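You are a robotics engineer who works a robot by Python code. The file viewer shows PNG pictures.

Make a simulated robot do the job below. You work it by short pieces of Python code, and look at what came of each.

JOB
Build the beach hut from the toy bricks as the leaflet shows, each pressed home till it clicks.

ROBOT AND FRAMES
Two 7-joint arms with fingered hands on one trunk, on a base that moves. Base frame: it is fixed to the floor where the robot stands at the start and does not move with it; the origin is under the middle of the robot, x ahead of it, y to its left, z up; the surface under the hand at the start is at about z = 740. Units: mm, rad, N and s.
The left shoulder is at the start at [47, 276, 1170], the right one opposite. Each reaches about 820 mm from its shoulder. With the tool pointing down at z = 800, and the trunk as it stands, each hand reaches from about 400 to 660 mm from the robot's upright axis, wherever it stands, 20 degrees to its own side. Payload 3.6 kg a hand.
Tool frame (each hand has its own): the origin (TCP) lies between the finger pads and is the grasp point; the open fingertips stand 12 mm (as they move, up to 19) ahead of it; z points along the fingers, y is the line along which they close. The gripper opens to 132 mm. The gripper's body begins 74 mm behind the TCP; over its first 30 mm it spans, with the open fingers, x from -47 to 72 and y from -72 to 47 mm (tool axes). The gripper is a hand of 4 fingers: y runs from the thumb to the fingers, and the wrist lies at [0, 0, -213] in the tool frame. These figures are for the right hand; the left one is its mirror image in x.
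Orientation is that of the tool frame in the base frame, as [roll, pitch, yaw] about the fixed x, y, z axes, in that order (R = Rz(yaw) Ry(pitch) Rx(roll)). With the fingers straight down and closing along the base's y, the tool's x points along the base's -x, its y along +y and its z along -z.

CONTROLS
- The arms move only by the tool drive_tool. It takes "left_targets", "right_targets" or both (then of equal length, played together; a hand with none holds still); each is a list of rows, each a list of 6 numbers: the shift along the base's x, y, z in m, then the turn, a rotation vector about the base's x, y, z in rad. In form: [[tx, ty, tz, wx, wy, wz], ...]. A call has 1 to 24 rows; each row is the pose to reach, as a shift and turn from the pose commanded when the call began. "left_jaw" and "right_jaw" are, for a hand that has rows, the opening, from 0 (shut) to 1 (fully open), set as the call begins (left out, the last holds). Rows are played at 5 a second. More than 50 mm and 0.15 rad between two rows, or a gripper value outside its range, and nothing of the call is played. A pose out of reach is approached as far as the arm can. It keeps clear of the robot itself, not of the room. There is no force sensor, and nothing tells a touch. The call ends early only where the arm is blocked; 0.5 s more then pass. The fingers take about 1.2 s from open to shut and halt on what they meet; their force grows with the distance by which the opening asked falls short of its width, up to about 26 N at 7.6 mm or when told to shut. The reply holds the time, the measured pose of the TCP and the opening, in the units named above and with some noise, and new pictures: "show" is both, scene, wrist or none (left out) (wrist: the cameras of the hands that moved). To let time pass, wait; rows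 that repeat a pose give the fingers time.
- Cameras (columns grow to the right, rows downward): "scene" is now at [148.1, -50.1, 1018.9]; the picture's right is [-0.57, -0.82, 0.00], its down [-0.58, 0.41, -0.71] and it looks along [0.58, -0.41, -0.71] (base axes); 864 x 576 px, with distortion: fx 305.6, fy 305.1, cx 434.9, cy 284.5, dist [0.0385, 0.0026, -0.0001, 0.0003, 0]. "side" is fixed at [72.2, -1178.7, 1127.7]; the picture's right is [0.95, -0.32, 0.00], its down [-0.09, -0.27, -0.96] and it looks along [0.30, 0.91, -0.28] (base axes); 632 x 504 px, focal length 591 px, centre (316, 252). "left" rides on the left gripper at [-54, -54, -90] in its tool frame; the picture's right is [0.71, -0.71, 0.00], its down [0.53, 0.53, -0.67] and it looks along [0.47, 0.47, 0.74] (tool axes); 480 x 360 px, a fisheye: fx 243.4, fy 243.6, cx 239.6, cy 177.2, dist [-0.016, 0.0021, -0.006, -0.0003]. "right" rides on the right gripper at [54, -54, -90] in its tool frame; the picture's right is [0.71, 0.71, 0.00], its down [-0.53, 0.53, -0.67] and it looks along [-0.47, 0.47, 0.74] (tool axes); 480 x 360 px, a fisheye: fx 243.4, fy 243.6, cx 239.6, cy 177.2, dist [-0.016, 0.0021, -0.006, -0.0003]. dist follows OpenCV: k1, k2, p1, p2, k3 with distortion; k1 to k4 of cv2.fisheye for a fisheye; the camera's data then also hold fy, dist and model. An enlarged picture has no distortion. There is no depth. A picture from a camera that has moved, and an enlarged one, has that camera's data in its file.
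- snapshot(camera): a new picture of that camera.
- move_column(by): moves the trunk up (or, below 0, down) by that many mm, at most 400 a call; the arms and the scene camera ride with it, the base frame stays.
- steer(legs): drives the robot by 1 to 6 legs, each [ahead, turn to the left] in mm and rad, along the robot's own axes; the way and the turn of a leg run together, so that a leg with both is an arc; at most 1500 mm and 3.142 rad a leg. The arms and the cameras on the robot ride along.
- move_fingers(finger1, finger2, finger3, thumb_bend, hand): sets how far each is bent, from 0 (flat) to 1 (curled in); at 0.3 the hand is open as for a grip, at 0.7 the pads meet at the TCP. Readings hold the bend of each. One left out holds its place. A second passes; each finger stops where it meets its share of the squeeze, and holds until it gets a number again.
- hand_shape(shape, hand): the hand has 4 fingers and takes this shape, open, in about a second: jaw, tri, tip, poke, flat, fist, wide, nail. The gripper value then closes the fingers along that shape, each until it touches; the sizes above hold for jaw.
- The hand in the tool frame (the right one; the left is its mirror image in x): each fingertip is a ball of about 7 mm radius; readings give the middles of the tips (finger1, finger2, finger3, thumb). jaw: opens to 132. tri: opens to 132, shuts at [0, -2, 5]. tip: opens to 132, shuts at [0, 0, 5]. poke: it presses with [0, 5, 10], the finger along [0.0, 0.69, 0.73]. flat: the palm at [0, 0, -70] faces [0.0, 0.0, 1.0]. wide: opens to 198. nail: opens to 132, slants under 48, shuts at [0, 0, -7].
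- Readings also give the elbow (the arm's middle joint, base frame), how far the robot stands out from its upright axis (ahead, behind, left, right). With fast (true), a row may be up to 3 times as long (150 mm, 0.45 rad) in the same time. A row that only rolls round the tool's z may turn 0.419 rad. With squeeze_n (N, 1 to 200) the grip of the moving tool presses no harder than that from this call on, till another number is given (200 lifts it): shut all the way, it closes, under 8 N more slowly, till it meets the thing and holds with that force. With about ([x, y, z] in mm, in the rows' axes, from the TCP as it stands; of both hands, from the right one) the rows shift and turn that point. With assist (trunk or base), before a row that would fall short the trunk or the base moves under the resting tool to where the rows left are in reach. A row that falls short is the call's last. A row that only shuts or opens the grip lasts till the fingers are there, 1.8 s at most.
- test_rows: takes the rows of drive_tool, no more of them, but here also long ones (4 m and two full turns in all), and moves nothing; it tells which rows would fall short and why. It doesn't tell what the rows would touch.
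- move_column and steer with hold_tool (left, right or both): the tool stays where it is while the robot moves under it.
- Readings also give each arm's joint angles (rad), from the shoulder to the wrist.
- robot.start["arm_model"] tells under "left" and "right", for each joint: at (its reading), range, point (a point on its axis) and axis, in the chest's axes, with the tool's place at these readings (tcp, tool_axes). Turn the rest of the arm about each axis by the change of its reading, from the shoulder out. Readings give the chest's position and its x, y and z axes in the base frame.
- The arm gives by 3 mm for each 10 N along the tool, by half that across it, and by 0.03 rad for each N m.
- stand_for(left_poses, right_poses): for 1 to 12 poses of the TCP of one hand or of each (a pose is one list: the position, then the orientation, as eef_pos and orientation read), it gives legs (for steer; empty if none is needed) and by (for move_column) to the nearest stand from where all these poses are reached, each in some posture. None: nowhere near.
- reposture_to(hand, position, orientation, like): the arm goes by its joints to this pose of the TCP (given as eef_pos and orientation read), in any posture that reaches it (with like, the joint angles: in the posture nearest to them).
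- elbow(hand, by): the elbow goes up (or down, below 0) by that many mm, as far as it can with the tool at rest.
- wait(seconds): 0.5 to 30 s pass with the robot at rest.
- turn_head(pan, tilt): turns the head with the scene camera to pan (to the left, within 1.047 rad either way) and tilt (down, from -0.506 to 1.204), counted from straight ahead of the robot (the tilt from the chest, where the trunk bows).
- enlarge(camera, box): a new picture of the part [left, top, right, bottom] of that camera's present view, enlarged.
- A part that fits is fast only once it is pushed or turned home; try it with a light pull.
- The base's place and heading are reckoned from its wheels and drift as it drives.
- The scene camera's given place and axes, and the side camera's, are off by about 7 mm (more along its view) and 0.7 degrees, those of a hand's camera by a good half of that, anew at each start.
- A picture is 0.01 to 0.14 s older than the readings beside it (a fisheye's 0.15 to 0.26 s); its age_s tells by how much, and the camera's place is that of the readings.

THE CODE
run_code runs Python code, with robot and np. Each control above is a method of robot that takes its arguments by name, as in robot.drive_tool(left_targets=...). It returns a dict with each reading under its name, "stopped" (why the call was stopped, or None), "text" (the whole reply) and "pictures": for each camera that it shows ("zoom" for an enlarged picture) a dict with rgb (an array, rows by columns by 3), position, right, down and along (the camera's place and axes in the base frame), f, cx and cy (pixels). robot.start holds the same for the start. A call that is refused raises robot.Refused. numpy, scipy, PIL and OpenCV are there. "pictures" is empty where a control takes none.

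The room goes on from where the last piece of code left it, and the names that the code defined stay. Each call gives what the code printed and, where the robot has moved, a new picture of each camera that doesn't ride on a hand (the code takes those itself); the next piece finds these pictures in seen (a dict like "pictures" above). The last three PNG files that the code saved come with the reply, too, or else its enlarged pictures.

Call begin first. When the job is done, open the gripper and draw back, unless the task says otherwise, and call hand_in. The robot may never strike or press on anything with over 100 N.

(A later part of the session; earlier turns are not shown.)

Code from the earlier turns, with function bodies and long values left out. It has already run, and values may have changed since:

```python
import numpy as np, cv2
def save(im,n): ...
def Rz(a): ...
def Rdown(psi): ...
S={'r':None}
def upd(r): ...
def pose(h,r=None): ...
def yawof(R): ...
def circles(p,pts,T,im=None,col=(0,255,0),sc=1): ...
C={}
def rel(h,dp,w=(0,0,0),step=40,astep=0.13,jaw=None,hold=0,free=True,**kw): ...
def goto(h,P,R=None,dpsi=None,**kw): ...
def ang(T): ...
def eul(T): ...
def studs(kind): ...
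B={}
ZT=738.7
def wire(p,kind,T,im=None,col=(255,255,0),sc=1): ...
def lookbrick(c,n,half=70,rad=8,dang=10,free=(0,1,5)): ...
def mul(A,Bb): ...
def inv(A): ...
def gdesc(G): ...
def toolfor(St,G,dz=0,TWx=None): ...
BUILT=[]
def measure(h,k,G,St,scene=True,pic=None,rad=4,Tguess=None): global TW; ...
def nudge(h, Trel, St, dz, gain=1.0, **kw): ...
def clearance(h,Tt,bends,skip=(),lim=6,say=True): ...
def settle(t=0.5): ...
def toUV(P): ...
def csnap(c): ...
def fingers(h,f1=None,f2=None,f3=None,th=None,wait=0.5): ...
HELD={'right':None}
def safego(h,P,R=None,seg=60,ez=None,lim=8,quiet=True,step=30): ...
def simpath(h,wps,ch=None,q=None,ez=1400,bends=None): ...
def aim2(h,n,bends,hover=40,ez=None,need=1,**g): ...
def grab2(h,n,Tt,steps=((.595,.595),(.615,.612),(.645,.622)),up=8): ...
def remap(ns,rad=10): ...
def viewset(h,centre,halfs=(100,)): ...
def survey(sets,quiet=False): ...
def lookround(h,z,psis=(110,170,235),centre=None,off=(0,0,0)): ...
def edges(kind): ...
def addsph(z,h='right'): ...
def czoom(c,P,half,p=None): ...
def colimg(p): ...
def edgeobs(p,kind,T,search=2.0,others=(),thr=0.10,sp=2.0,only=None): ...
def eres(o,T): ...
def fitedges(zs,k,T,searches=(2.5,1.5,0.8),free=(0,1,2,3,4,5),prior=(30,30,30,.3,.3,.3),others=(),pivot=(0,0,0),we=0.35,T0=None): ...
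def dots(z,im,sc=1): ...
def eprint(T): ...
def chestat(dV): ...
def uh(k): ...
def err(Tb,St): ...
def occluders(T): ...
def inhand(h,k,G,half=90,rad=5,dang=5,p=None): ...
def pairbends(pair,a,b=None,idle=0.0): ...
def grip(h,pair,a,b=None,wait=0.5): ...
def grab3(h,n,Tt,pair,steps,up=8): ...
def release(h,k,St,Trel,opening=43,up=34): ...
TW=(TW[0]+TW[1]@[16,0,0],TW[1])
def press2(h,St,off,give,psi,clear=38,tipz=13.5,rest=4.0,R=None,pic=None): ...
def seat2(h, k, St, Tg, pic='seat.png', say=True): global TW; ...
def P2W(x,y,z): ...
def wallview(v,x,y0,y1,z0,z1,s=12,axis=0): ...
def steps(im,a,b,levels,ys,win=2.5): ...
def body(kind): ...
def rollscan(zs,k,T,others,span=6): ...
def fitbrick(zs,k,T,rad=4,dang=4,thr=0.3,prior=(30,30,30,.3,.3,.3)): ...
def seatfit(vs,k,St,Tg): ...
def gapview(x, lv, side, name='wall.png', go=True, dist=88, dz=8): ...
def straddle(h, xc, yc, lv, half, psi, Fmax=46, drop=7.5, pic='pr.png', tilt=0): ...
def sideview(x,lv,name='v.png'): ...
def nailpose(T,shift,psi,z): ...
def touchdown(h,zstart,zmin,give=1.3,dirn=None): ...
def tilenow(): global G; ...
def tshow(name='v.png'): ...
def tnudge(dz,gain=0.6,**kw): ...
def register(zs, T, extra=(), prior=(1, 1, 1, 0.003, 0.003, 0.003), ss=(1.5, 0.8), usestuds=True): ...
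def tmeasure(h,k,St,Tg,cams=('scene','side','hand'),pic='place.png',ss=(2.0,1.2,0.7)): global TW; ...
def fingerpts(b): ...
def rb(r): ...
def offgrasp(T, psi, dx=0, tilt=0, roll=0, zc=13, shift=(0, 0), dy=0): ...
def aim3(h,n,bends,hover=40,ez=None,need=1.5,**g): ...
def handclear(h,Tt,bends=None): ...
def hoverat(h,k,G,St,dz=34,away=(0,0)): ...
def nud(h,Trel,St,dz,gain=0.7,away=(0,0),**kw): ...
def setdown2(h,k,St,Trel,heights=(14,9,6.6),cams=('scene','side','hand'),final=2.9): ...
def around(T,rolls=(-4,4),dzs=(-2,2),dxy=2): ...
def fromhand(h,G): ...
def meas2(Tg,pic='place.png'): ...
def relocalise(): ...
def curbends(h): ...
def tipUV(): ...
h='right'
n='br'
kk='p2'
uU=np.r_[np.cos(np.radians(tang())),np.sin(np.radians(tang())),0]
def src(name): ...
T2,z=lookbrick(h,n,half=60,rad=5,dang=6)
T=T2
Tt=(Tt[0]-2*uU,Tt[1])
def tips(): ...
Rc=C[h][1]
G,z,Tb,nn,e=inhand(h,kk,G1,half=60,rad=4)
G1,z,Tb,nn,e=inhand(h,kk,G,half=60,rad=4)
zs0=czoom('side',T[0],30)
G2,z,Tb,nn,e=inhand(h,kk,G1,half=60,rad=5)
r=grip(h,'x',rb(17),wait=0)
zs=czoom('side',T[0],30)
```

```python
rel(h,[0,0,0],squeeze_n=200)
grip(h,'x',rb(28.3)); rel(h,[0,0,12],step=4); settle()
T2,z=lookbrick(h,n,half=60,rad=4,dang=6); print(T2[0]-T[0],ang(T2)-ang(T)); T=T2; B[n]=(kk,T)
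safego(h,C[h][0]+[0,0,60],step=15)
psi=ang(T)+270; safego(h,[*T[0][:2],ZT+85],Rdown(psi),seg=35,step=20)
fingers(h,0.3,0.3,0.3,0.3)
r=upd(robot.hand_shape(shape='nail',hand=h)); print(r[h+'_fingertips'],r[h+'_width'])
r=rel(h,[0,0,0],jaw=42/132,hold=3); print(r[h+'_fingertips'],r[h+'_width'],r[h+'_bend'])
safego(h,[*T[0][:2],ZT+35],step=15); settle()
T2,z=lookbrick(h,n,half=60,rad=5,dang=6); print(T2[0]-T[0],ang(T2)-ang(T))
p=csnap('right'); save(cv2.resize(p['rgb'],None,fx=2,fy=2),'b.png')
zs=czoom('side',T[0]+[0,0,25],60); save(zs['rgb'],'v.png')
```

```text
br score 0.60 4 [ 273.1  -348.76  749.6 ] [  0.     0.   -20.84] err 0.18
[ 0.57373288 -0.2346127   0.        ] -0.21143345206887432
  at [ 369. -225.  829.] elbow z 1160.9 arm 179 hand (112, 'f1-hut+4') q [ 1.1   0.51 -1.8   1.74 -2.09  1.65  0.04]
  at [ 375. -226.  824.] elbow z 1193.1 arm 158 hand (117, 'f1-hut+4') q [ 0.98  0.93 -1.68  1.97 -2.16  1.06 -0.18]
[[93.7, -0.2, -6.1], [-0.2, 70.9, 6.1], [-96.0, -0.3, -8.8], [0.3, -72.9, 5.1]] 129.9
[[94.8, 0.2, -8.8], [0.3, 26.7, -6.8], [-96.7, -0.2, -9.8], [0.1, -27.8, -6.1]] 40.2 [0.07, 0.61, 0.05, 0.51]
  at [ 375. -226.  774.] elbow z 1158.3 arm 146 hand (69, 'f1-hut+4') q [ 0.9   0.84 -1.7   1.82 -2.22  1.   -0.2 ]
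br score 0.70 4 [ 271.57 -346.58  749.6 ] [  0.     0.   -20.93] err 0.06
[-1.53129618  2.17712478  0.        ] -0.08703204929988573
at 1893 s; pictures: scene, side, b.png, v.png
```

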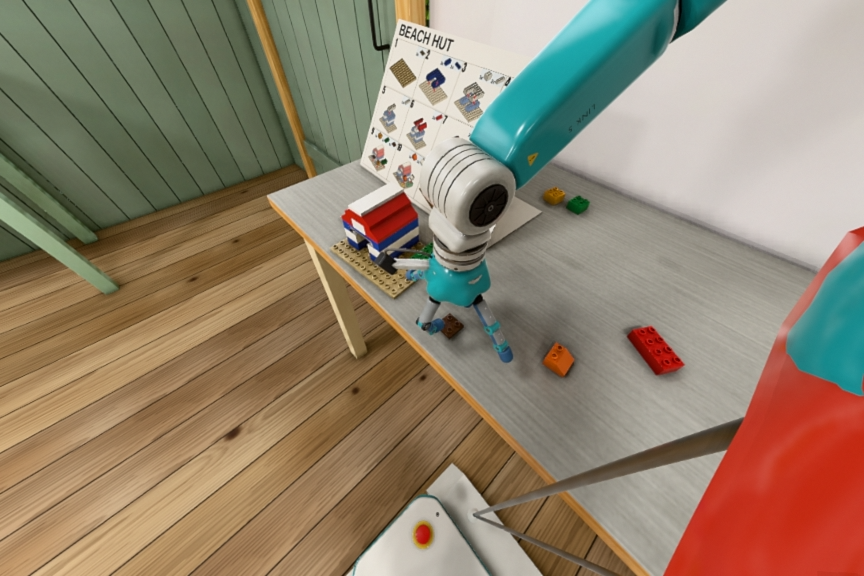

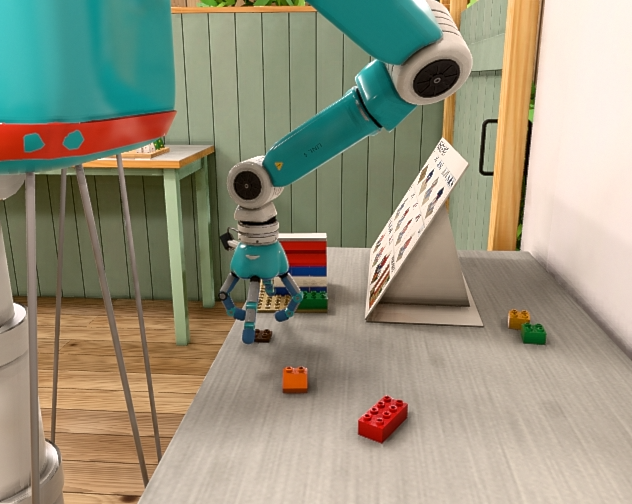

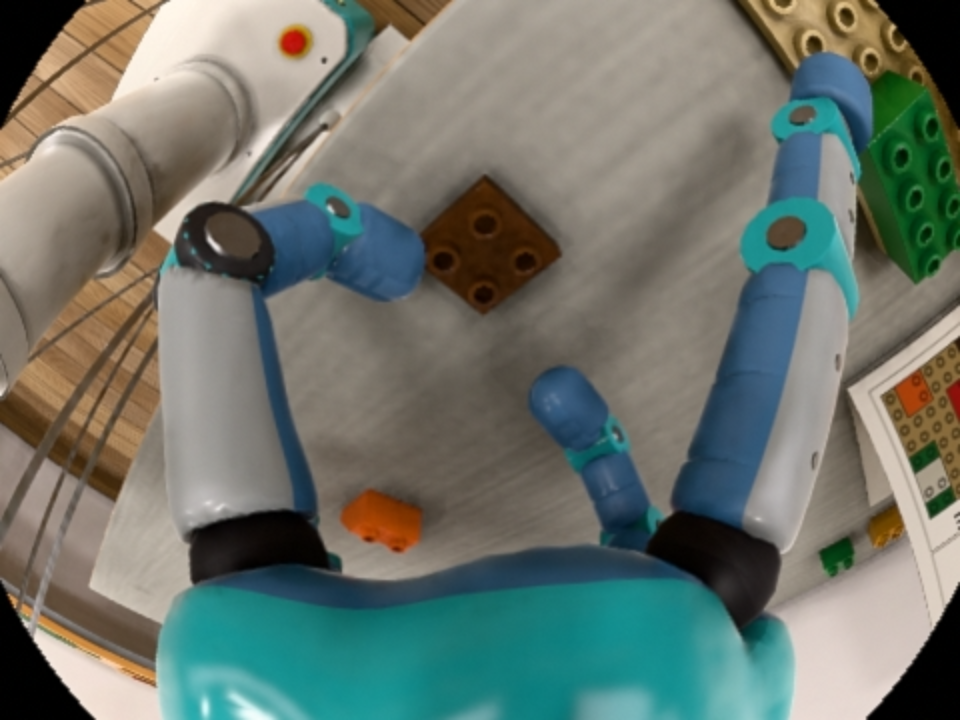

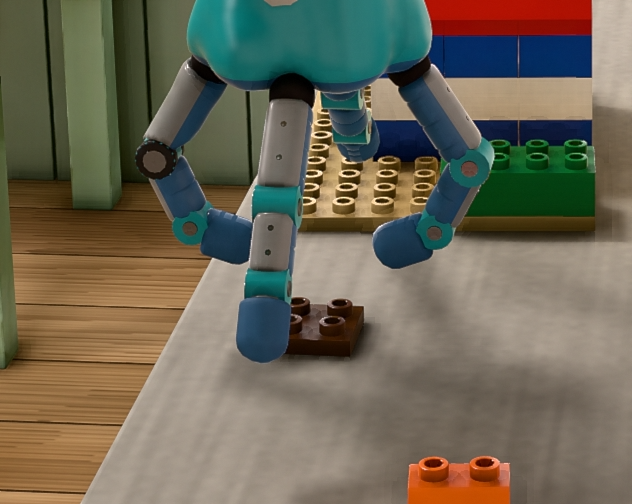

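```python
T=T2; B[n]=(kk,T)
Rn=Rdown(ang(T)+270); Pn=np.array([*T[0][:2],ZT+2])
print(clearance(h,(Pn,Rn),[0.06,0.42,0.06,0.42],skip=[n],say=False))
for sx in (1,-1):
    tip=Pn+Rn@[sx*96,0,-9]; print(((tip-TW[0])@TW[1]).round(1), toUV(tip).round(0))
Si=(np.array([48,-55.5,10.9]),np.eye(3)); Pi=mul(TW,Si)[0]; Ri=Rdown(ang(TW)+360)
print(ang(TW)+360,toUV(Pi))
print(clearance(h,(Pi-[0,0,10.9-2],Ri),[0.06,0.45,0.06,0.45],say=False))
print([(k,T_[0].round(0).tolist()) for k,T_ in BUILT])
simpath(h,[(Pn,Rn),(Pn+[0,0,50],Rn),(Pi+[0,0,30],Ri),(Pi-[0,0,9],Ri)],ez=1150,bends=[0.06,0.45,0.06,0.45])
```

```text
{'f1': (3.5, 'table'), 'f2': (-7.3, 'table'), 'f3': (3.5, 'table'), 'th': (-7.3, 'table'), 'palm': (76.0, 'table'), 'cam': (80.1, 'table')}
[ 95.1 -33.    0.2] [ 373. -129.  750.]
[286.2 -51.6   0.2] [ 372. -321.  750.]
254.64988882735793 [346.67533682 -83.89004451 760.37625493]
{'f1': (3.5, 'plate'), 'f2': (-7.3, 'plate'), 'f3': (14.3, 'table'), 'th': (9.6, 'table'), 'palm': (1.6, 'built14'), 'cam': (59.7, 'built14')}
[('b6', [-24.0, 48.0, 19.0]), ('b4', [-56.0, 0.0, 19.0]), ('b4', [8.0, 0.0, 19.0]), ('b2', [-24.0, 48.0, 38.0]), ('b6', [-56.0, 16.0, 38.0]), ('b6', [8.0, 16.0, 38.0]), ('b2', [-56.0, 16.0, 58.0]), ('b2', [8.0, 16.0, 58.0]), ('b6', [-24.0, -16.0, 58.0]), ('b6', [-24.0, 48.0, 58.0]), ('b6', [-24.0, 16.0, 77.0]), ('s6', [-56.0, 16.0, 77.0]), ('s6', [8.0, 16.0, 77.0]), ('s6', [-40.0, 16.0, 96.0]), ('s6', [-8.0, 16.0, 96.0]), ('t6', [-24.0, 16.0, 102.0]), ('b4', [72.0, 32.0, 19.0])]
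   [ 373. -225.  741.] miss 0.0 elbow [ 575. -289. 1150.] [ 0.93  0.76 -1.81  1.69 -2.21  0.88 -0.19] arm 142 hand (74, 'f1-hut+4')
   [ 373. -225.  791.] miss 0.0 elbow [ 605. -315. 1150.] [ 0.83  0.87 -1.56  1.86 -2.22  1.1  -0.27] arm 146 hand (67, 'f1-hut+4')
   [347. -84. 790.] miss 0.0 elbow [ 525. -258. 1150.] [ 0.99  0.6  -1.49  1.27 -1.9   1.07 -0.75] arm 156 hand (19, 'f1-hut+4')
   [347. -84. 751.] miss 0.0 elbow [ 497. -247. 1150.] [ 1.05  0.52 -1.71  1.11 -1.75  0.89 -0.78] arm 164 hand (6, 'palm-hut+4')
at 1893 s; pictures: none, as the robot has not moved
```

```python
Rn=Rdown(ang(T)+180); Pn=np.array([*T[0][:2],ZT+2])
print(clearance(h,(Pn,Rn),[0.06,0.42,0.06,0.42],skip=[n],say=False))
safego(h,[*T[0][:2],ZT+60],step=15)
safego(h,[*T[0][:2],ZT+60],Rn,step=15)
safego(h,[*T[0][:2],ZT+22],Rn,step=12); settle()
T2,z=lookbrick(h,n,half=60,rad=5,dang=6); print(T2[0]-T[0],ang(T2)-ang(T)); T=T2; B[n]=(kk,T)
Rn=Rdown(ang(T)+180)
goto(h,[*T[0][:2],ZT+9],Rn,step=5); settle()
G=mul(inv(pose(h)),T)
G,z,Tb,nn,e=inhand(h,kk,G,half=60,rad=4); print(gdesc(G),nn,e.max(),Tb[0]-T[0],eul(Tb))
save(dots(z,wire(z,kk,Tb,circles(z,studs(kk),Tb,sc=1.5),sc=1.5),1.5),'pick.png')
zs=czoom('side',T[0],40); save(zs['rgb'],'v.png'); print(S['r'][h+'_fingertips'])
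```

```text
{'f1': (3.5, 'table'), 'f2': (-7.3, 'table'), 'f3': (28.5, 'table'), 'th': (-7.3, 'table'), 'palm': (76.0, 'table'), 'cam': (65.0, 'built16')}
  at [ 373. -225.  799.] elbow z 1173.8 arm 152 hand (67, 'f1-hut+4') q [ 0.94  0.88 -1.68  1.89 -2.19  1.04 -0.19]
  at [ 373. -225.  799.] elbow z 1123.6 arm 149 hand (68, 'f1-hut+4') q [ 0.68  0.86 -1.34  1.88 -2.26  1.24  1.21]
  at [ 373. -225.  761.] elbow z 1103.9 arm 149 hand (94, 'f1-leaflet') q [ 0.64  0.8  -1.36  1.76 -2.31  1.18  1.17]
br score 0.71 4 [ 272.84 -347.78  749.6 ] [  0.     0.   -20.95] err 0.02
[ 1.26724837 -1.20060743  0.        ] -0.019291186285087747
(array([-1.26, -0.  , -1.21]), 'tilt', array([-0.03, -0.22]), 'yaw -0.10') 4 0.004153345458674339 [-0.83078183  0.11945503  0.02591126] [ -0.22   0.06 -20.9 ]
[[94.8, 0.2, -8.8], [0.3, 26.7, -6.8], [-96.7, -0.2, -9.8], [0.1, -27.8, -6.1]]
at 1901 s; pictures: scene, side, pick.png, v.png
```

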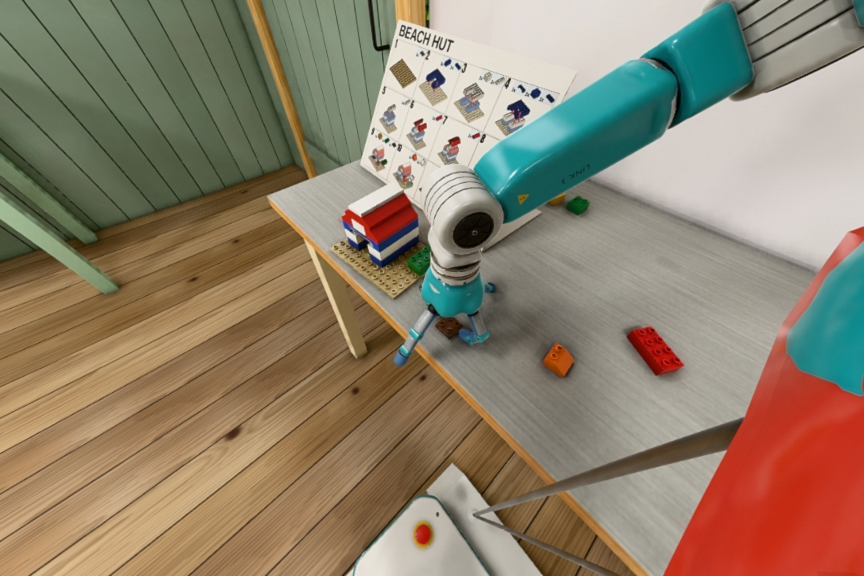

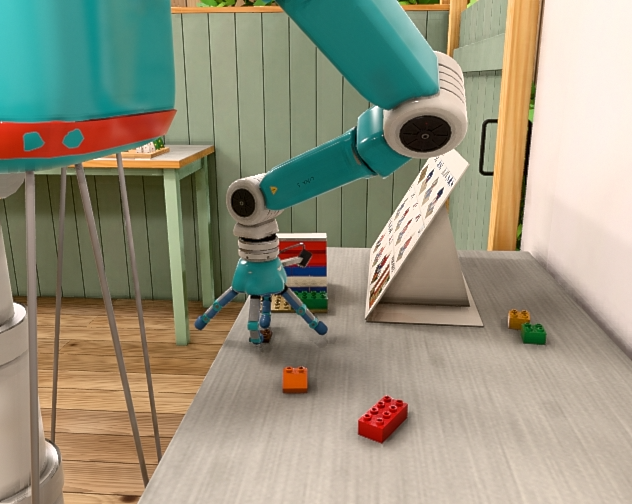

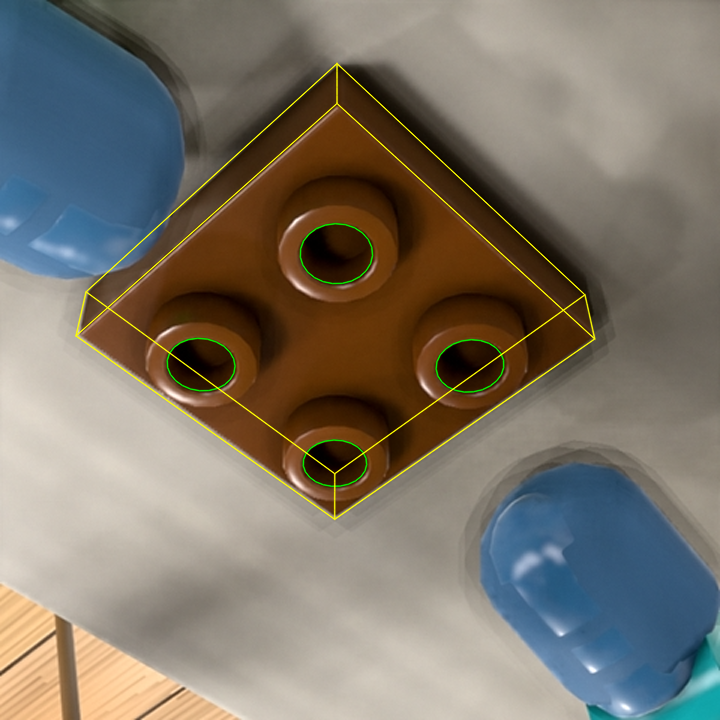

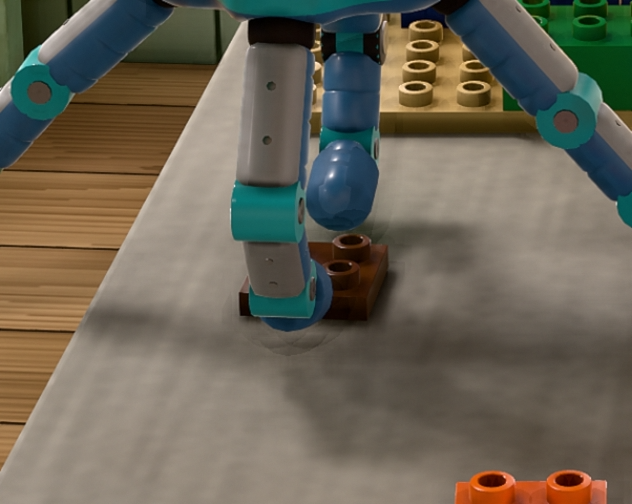

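```python
rel(h,C[h][1]@[-1.1,0,0],step=3)
touchdown(h,ZT+6.5,ZT-3.5,give=1.1)
r=rel(h,[0,0,0],jaw=0,squeeze_n=5); print(r[h+'_width'],r[h+'_fingertips'],pose(h)[0][2]-ZT)
r=settle(); print(r[h+'_width'],r[h+'_fingertips'],pose(h)[0][2]-ZT)
r=rel(h,[0,0,10],step=8,free=False); r=settle(); print(r[h+'_width'],r[h+'_fingertips'],pose(h)[0][2]-ZT)
G=(np.array([0,0,-8.5]),G[1])
G,z,Tb,nn,e=inhand(h,kk,G,half=60,rad=5); print(gdesc(G),nn,e.max(),Tb[0]-T[0],eul(Tb))
save(dots(z,wire(z,kk,Tb,circles(z,studs(kk),Tb,sc=1.5),sc=1.5),1.5),'pick.png')
zs=czoom('side',T[0],40); save(zs['rgb'],'v.png')
```

```text
touchdown [(5.0, np.float64(0.3)), (3.5, np.float64(-0.5)), (2.0, np.float64(-1.7)), (0.5, np.float64(0.1)), (-1.0, np.float64(2.1))]
32.5 [[94.8, 0.2, -8.8], [0.6, 22.0, -6.9], [-96.7, -0.2, -9.8], [0.3, -21.7, -6.9]] 0.5
30.4 [[92.0, 0.1, -6.0], [-0.4, 20.1, -7.6], [-91.9, -0.9, -6.0], [-0.1, -20.8, -7.9]] -0.10000000000002274
27.7 [[87.3, -0.3, -2.4], [-0.2, 19.6, -8.4], [-78.4, -0.3, 2.3], [-0.4, -19.9, -6.8]] 9.5
(array([-0.12, -0.46, -5.86]), 'tilt', array([-0.73, -0.07]), 'yaw -0.23') 4 0.008208752592578913 [-0.83561195  0.9599958   3.96332356] [ -0.79  -0.18 -20.83]
at 1910 s; pictures: scene, side, pick.png, v.png
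```

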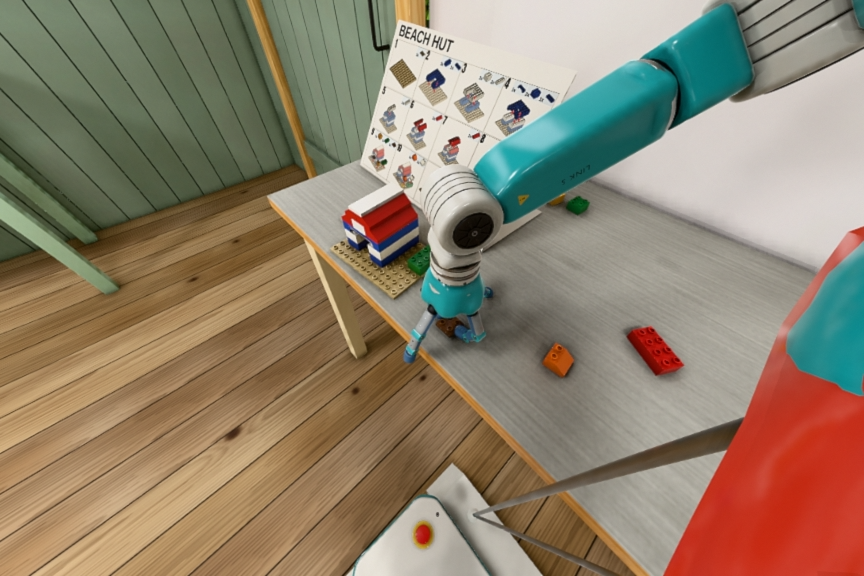

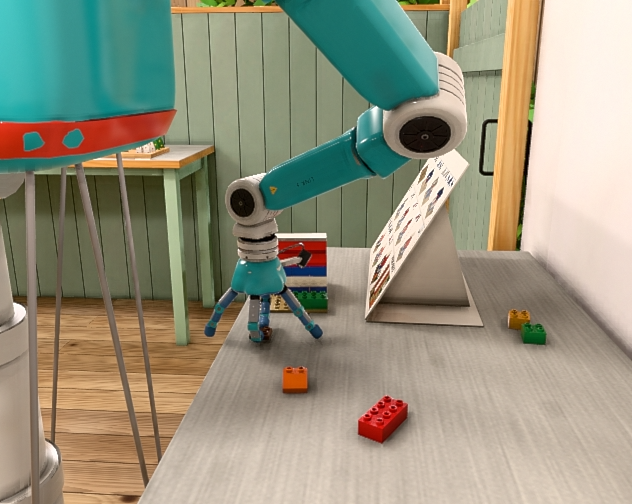

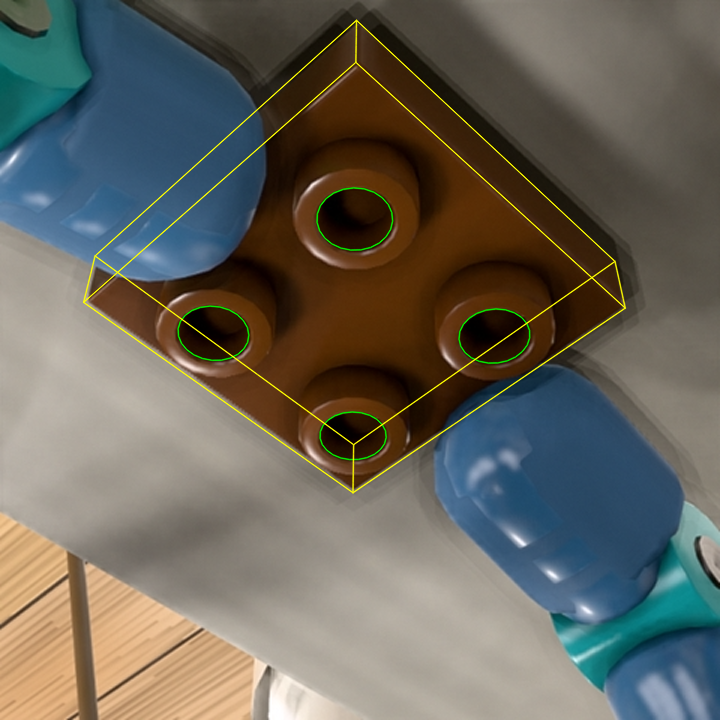

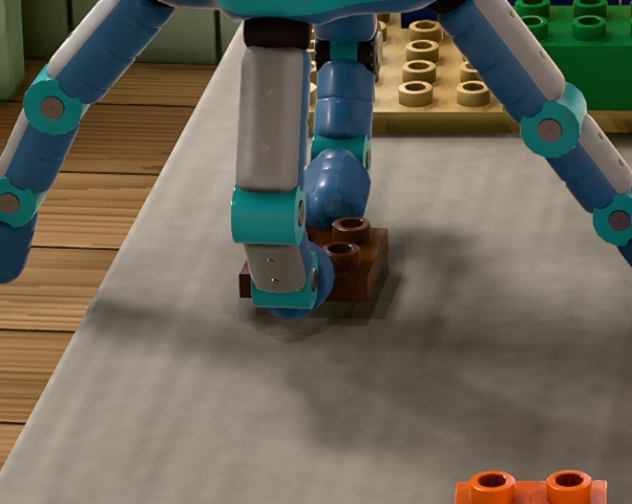

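```python
for i in range(3):
    r=settle(0.5); print(r[h+'_width'],r[h+'_fingertips'],pose(h)[0][2]-ZT)
G,z,Tb,nn,e=inhand(h,kk,G,half=60,rad=4); print(gdesc(G),nn,e.max(),Tb[0]-T[0],eul(Tb))
save(dots(z,wire(z,kk,Tb,circles(z,studs(kk),Tb,sc=1.5),sc=1.5),1.5),'pick.png')
zs=czoom('side',T[0],40); save(zs['rgb'],'v.png')
zs=czoom('scene',T[0],40); save(zs['rgb'],'a.png')
```

```text
27.7 [[87.3, -0.3, -2.4], [-0.2, 19.6, -8.4], [-78.4, -0.3, 2.3], [-0.4, -19.9, -6.8]] 9.399999999999977
27.7 [[87.3, -0.3, -2.4], [-0.2, 19.6, -8.4], [-78.4, -0.3, 2.3], [-0.4, -19.9, -6.8]] 9.399999999999977
27.7 [[87.3, -0.3, -2.4], [-0.2, 19.6, -8.4], [-78.4, -0.3, 2.3], [-0.4, -19.9, -6.8]] 9.5
(array([-0.11, -0.43, -5.87]), 'tilt', array([-0.81, -0.11]), 'yaw -0.22') 4 0.005098996203224242 [-0.94838264  0.90782517  3.89279725] [ -0.88  -0.14 -20.84]
at 1912 s; pictures: scene, side, pick.png, v.png, a.png
```

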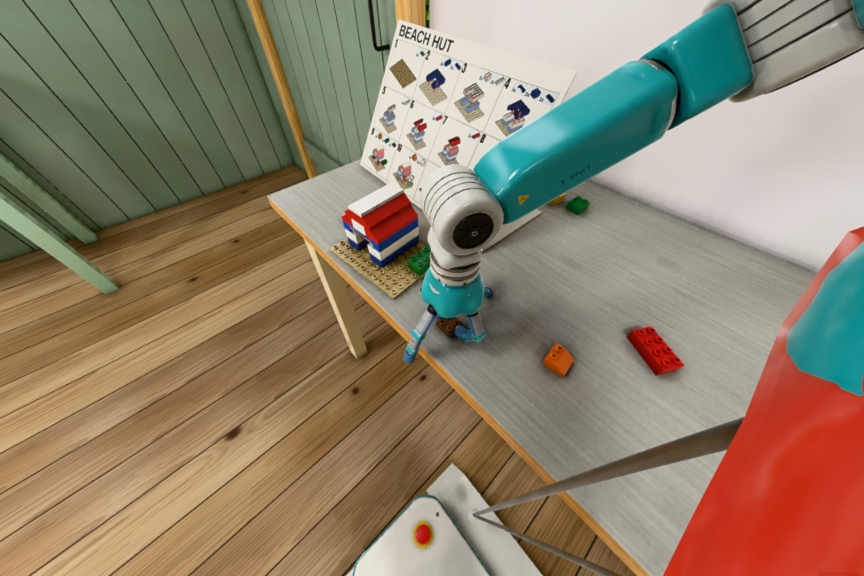

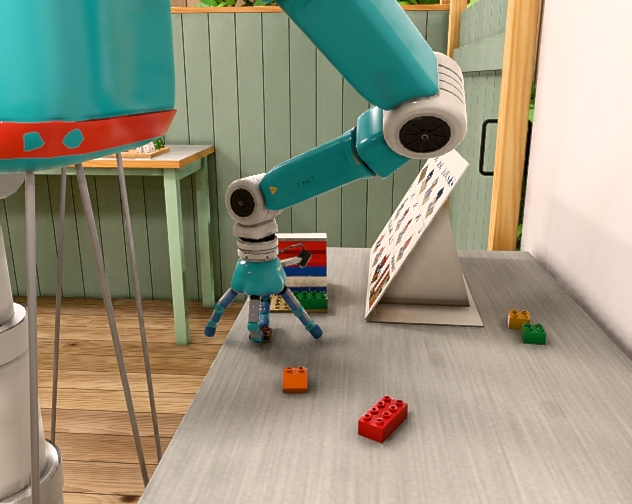

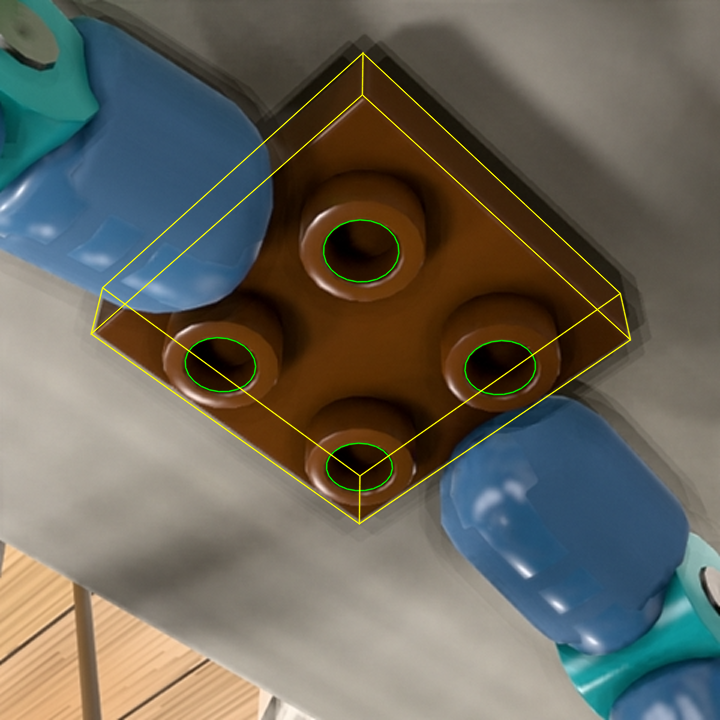

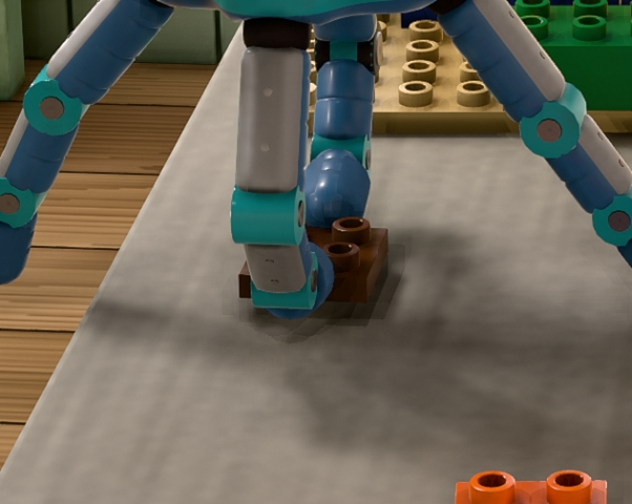

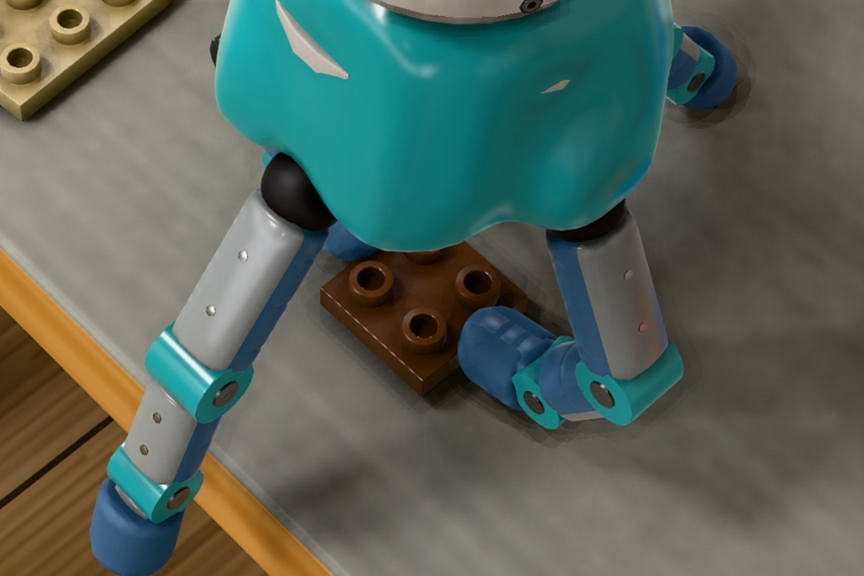

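```python
r=fingers(h,f1=0.0,f3=0.0,wait=1.0); print(r[h+'_shape'],r[h+'_width'],r[h+'_fingertips'],pose(h)[0][2]-ZT)
G,z,Tb,nn,e=inhand(h,kk,G,half=60,rad=4); print(gdesc(G),nn,e.max(),Tb[0]-T[0],eul(Tb))
r=rel(h,[0,0,8],step=4); r=settle(1.0); print(r[h+'_width'],r[h+'_fingertips'],pose(h)[0][2]-ZT)
G,z,Tb,nn,e=inhand(h,kk,G,half=60,rad=4); print(gdesc(G),nn,e.max(),Tb[0]-T[0],eul(Tb))
save(dots(z,wire(z,kk,Tb,circles(z,studs(kk),Tb,sc=1.5),sc=1.5),1.5),'pick.png')
zs=czoom('side',T[0],40); save(zs['rgb'],'v.png')
```

```text
fingers 74.3 [[87.3, -0.3, -2.4], [0.2, 19.8, -7.0], [-88.5, 0.5, -4.4], [-0.4, -19.9, -6.8]] 9.399999999999977
(array([-0.05,  0.13, -5.71]), 'tilt', array([ 0.82, -0.09]), 'yaw -0.20') 4 0.018282498522989177 [-1.08432826  0.3487093   3.7328872 ] [  0.74  -0.18 -20.86]
74.3 [[87.3, -0.3, -2.4], [0.2, 19.8, -7.0], [-88.5, 0.5, -4.4], [-0.4, -19.9, -6.8]] 16.799999999999955
(array([-0.08,  0.16, -5.66]), 'tilt', array([ 0.92, -0.14]), 'yaw -0.21') 4 0.010683140283865548 [-1.64431856 -0.09552349 12.28238189] [  0.92  -0.15 -20.83]
at 1916 s; pictures: scene, side, pick.png, v.png
```

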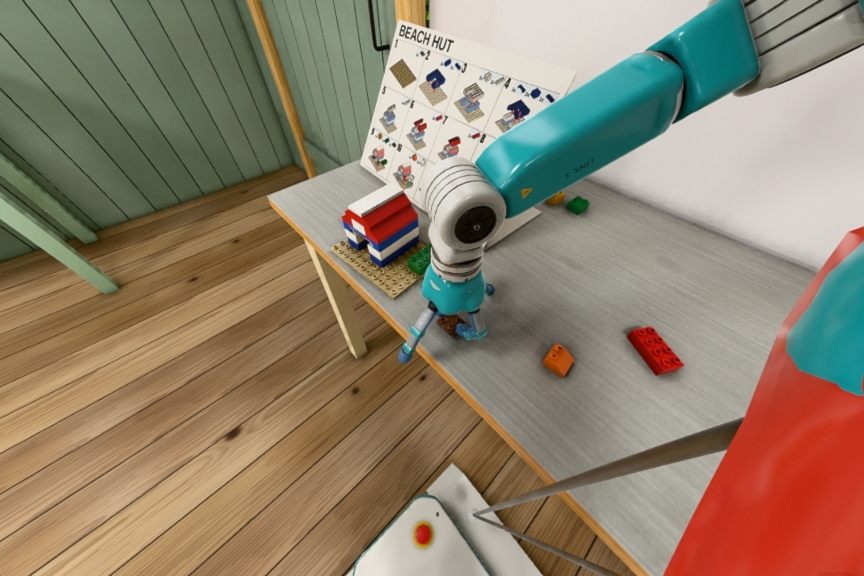

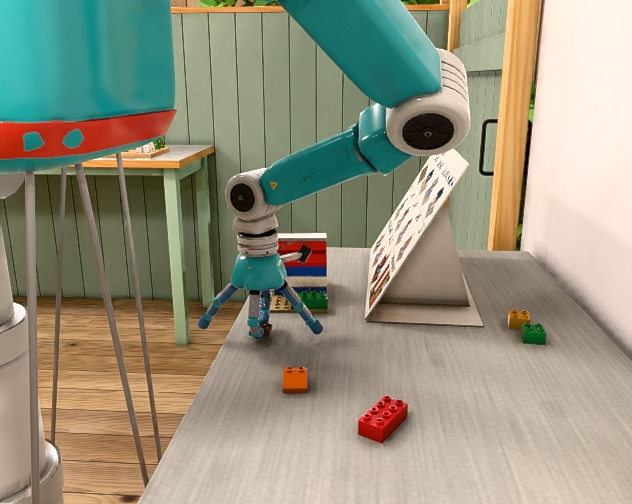

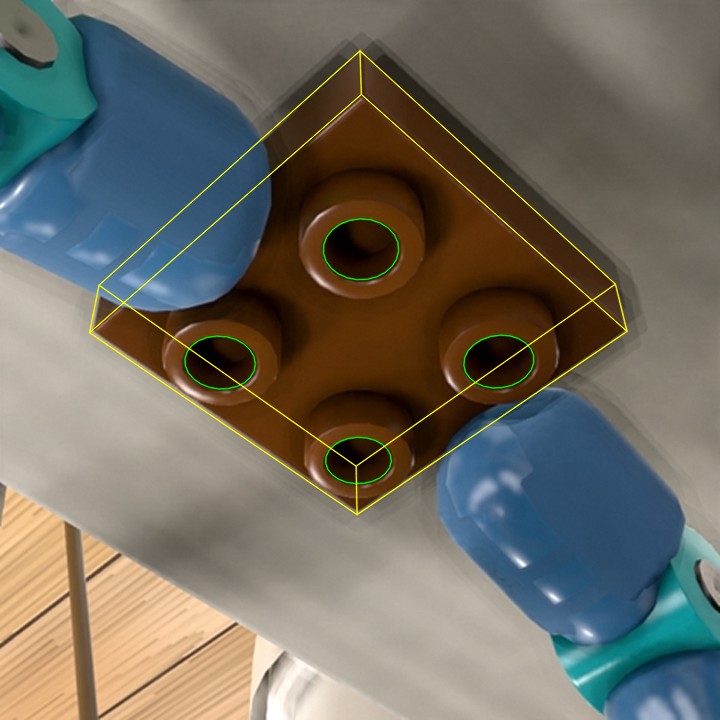

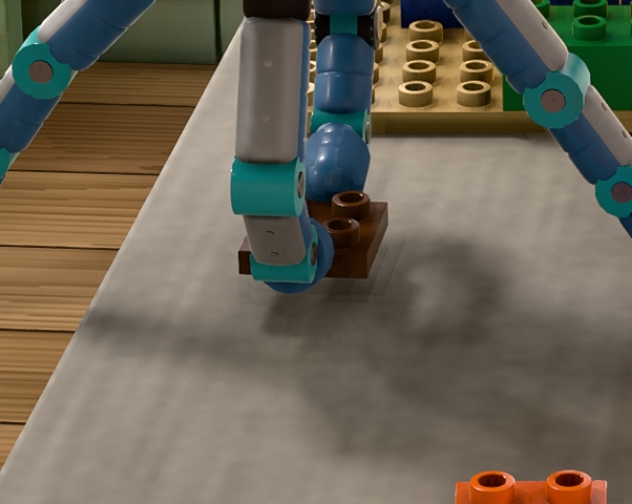

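```python
for i in range(2):
    r=fingers(h,f1=0.0,wait=0.5); r=fingers(h,f3=0.0,wait=0.5); print(r[h+'_fingertips'])
G,z,Tb,nn,e=inhand(h,kk,G,half=60,rad=4); print(gdesc(G),nn)
del B[n]; HELD[h]=(kk,G)
safego(h,[*C[h][0][:2],ZT+50],step=8)
Si=(np.array([64,-55.5,10.9]),Rz(90)); Ti=toolfor(Si,G,0); print(yawof(Ti[1]),toUV(Ti[0]))
print(clearance(h,Ti,[0.03,0.42,0.03,0.42],say=False))
safego(h,C[h][0],Ti[1],step=15)
settle(); G,z,Tb,nn,e=inhand(h,kk,G,half=60,rad=4); print(gdesc(G),nn)
save(dots(z,wire(z,kk,Tb,circles(z,studs(kk),Tb,sc=1.5),sc=1.5),1.5),'pick.png')
```

```text
[[90.1, 0.2, -4.0], [0.2, 19.8, -7.0], [-96.2, 0.5, -8.9], [-0.4, -19.9, -6.8]]
[[98.2, 1.0, -11.4], [0.2, 19.8, -7.0], [-96.2, 0.5, -8.9], [-0.4, -19.9, -6.8]]
(array([-0.08,  0.16, -5.67]), 'tilt', array([ 0.93, -0.13]), 'yaw -0.21') 4
  at [ 373. -225.  789.] elbow z 1117.6 arm 150 hand (93, 'f1-leaflet') q [ 0.67  0.85 -1.35  1.86 -2.27  1.23  1.2 ]
164.44183488808784 [348.19481638 -99.75365512 754.70865918]
{'f1': (-7.3, 'built16'), 'f2': (3.1, 'table'), 'f3': (58.0, 'table'), 'th': (-7.2, 'plate'), 'palm': (14.1, 'built14'), 'cam': (-13.1, 'built15')}
  at [ 373. -225.  789.] elbow z 1125.3 arm 148 hand (98, 'f1-leaflet') q [ 0.69  0.85 -1.37  1.84 -2.24  1.22  1.1 ]
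(array([ 0.02,  0.07, -5.83]), 'tilt', array([ 1.09, -0.21]), 'yaw -0.07') 4
at 1924 s; pictures: scene, side, pick.png
```

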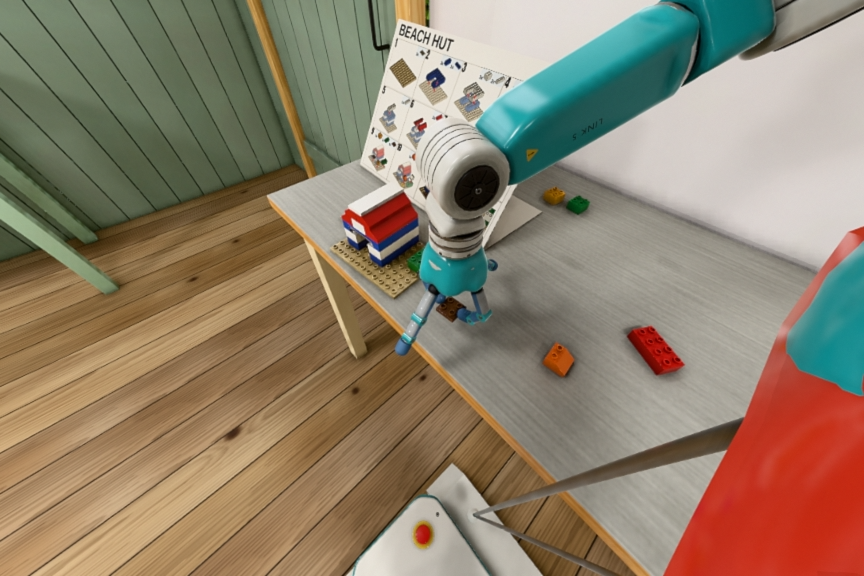

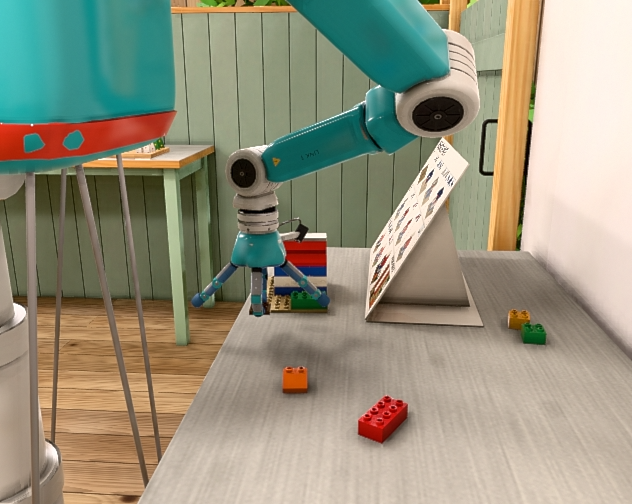

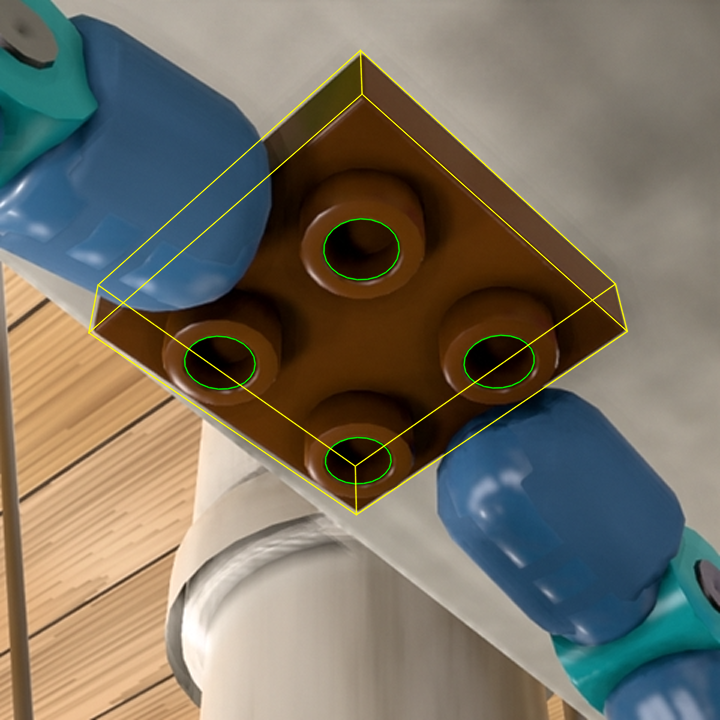

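```python
Si=(np.array([64,-55.5,10.9]),Rz(180)); Ti=toolfor(Si,G,0); print(yawof(Ti[1]),toUV(Ti[0]))
res=clearance(h,Ti,[0.03,0.42,0.03,0.42],say=False); print(res)
assert abs(yawof(Ti[1])%360-254.5)<3
safego(h,C[h][0],Ti[1],step=15)
safego(h,[*Ti[0][:2],ZT+50],step=12,seg=40); 
safego(h,Ti[0]+[0,0,16],step=6); settle()
Trel,G=measure(h,kk,G,Si,pic='place.png',rad=6); print(gdesc(G))
zs=czoom('side',mul(TW,Si)[0],50); save(zs['rgb'],'v.png')
```

```text
-105.41786248102959 [348.14989697 -99.82062497 754.54511637]
{'f1': (8.6, 'plate'), 'f2': (-10.7, 'built16'), 'f3': (18.7, 'table'), 'th': (13.4, 'table'), 'palm': (16.4, 'built14'), 'cam': (62.9, 'built14')}
  at [ 373. -225.  789.] elbow z 1172.9 arm 144 hand (65, 'f1-hut+4') q [ 0.96  0.85 -1.73  1.87 -2.2   1.02 -0.26]
  at [ 348. -100.  789.] elbow z 1166.4 arm 150 hand (14, 'f1-hut+4') q [ 1.06  0.63 -1.63  1.36 -1.88  1.01 -0.63]
  at [ 348. -100.  771.] elbow z 1157.0 arm 159 hand (20, 'f1-hut+4') q [ 1.03  0.6  -1.64  1.3  -1.89  0.98 -0.66]
  off [ 0.4  -0.06 15.97] deg [ 0.03 -0.14  0.11] | hand 26/0.05 scene 18/0.07 brick [4, 4] 0.06
(array([ 0.08,  0.07, -5.81]), 'tilt', array([ 1.06, -0.43]), 'yaw -0.18')
at 1934 s; pictures: scene, side, place.png, v.png
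```

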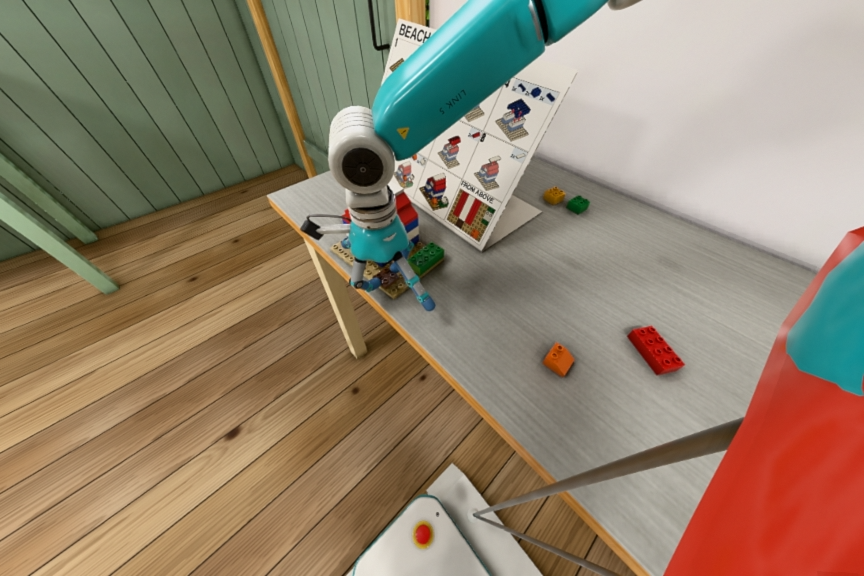

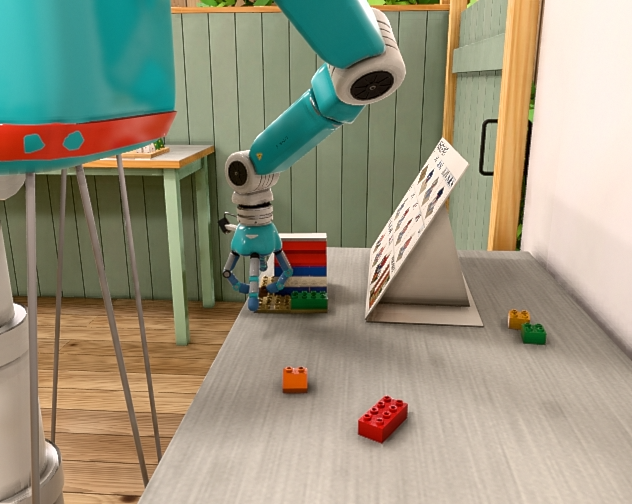

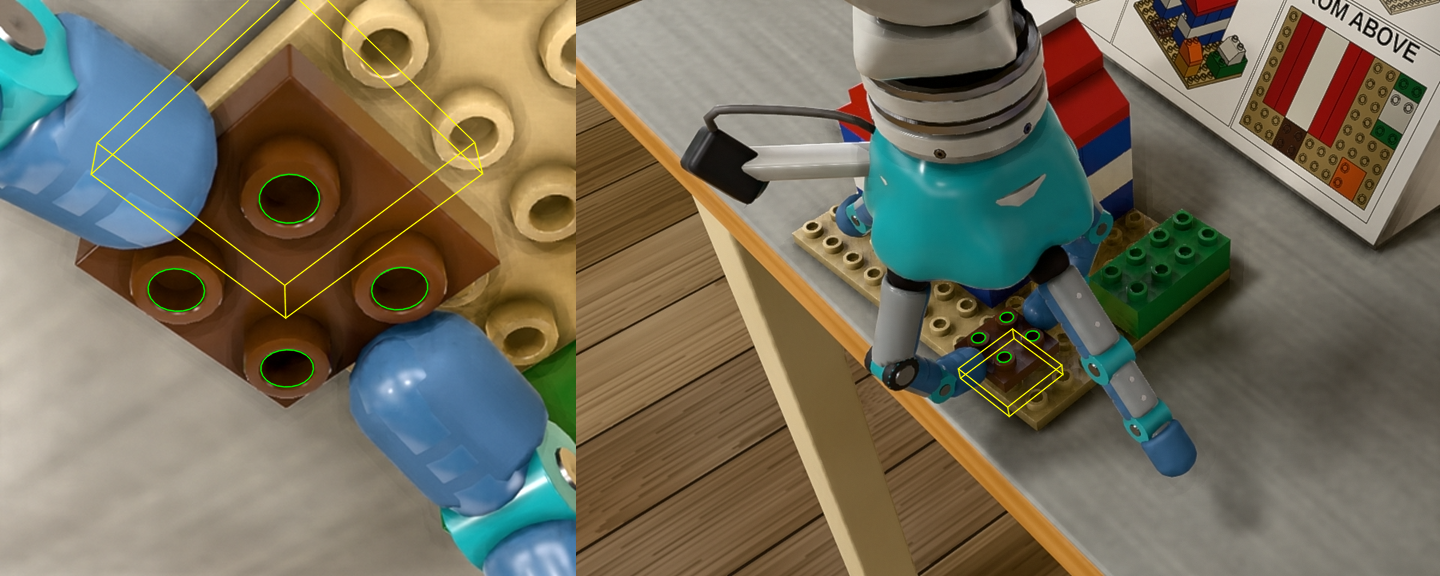

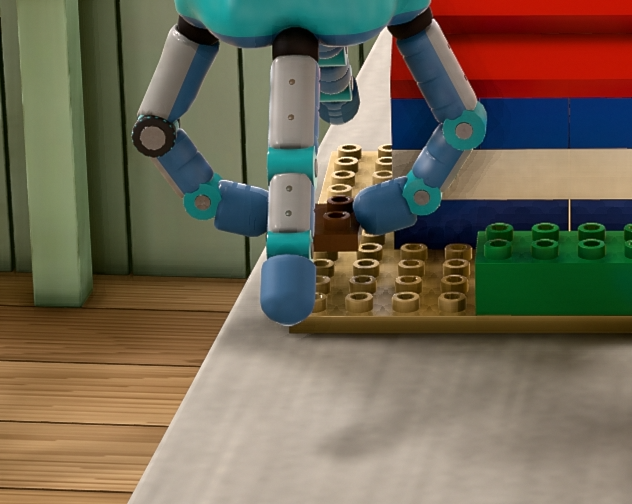

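```python
Si=(np.array([64,-55.2,10.9]),Rz(180))
nudge(h,Trel,Si,5,step=4); Trel,G=measure(h,kk,G,Si)
nudge(h,Trel,Si,1.5,step=2,free=False); Trel,G=measure(h,kk,G,Si)
nudge(h,Trel,Si,-0.2,step=2,free=False); Trel,G=measure(h,kk,G,Si,pic='place.png'); print(gdesc(G))
zs=czoom('side',mul(TW,Si)[0],40); save(zs['rgb'],'v.png')
```

```text
off [ 0.06 -0.88  5.5 ] deg [-0.    0.01  0.14] | hand 22/0.08 scene 17/0.09 brick [4, 4] 0.03
  off [0.13 0.42 0.56] deg [ 0.32 -0.39  0.08] | hand 19/0.04 scene 17/0.06 brick [4, 4] 0.07
  off [-0.61  0.28 -0.33] deg [-0.13  0.08 -0.48] | hand 20/0.06 scene 17/0.07 brick [4, 4] 0.04
(array([ 0.05,  0.12, -5.78]), 'tilt', array([ 0.97, -0.63]), 'yaw -0.11')
at 1938 s; pictures: scene, side, place.png, v.png
```

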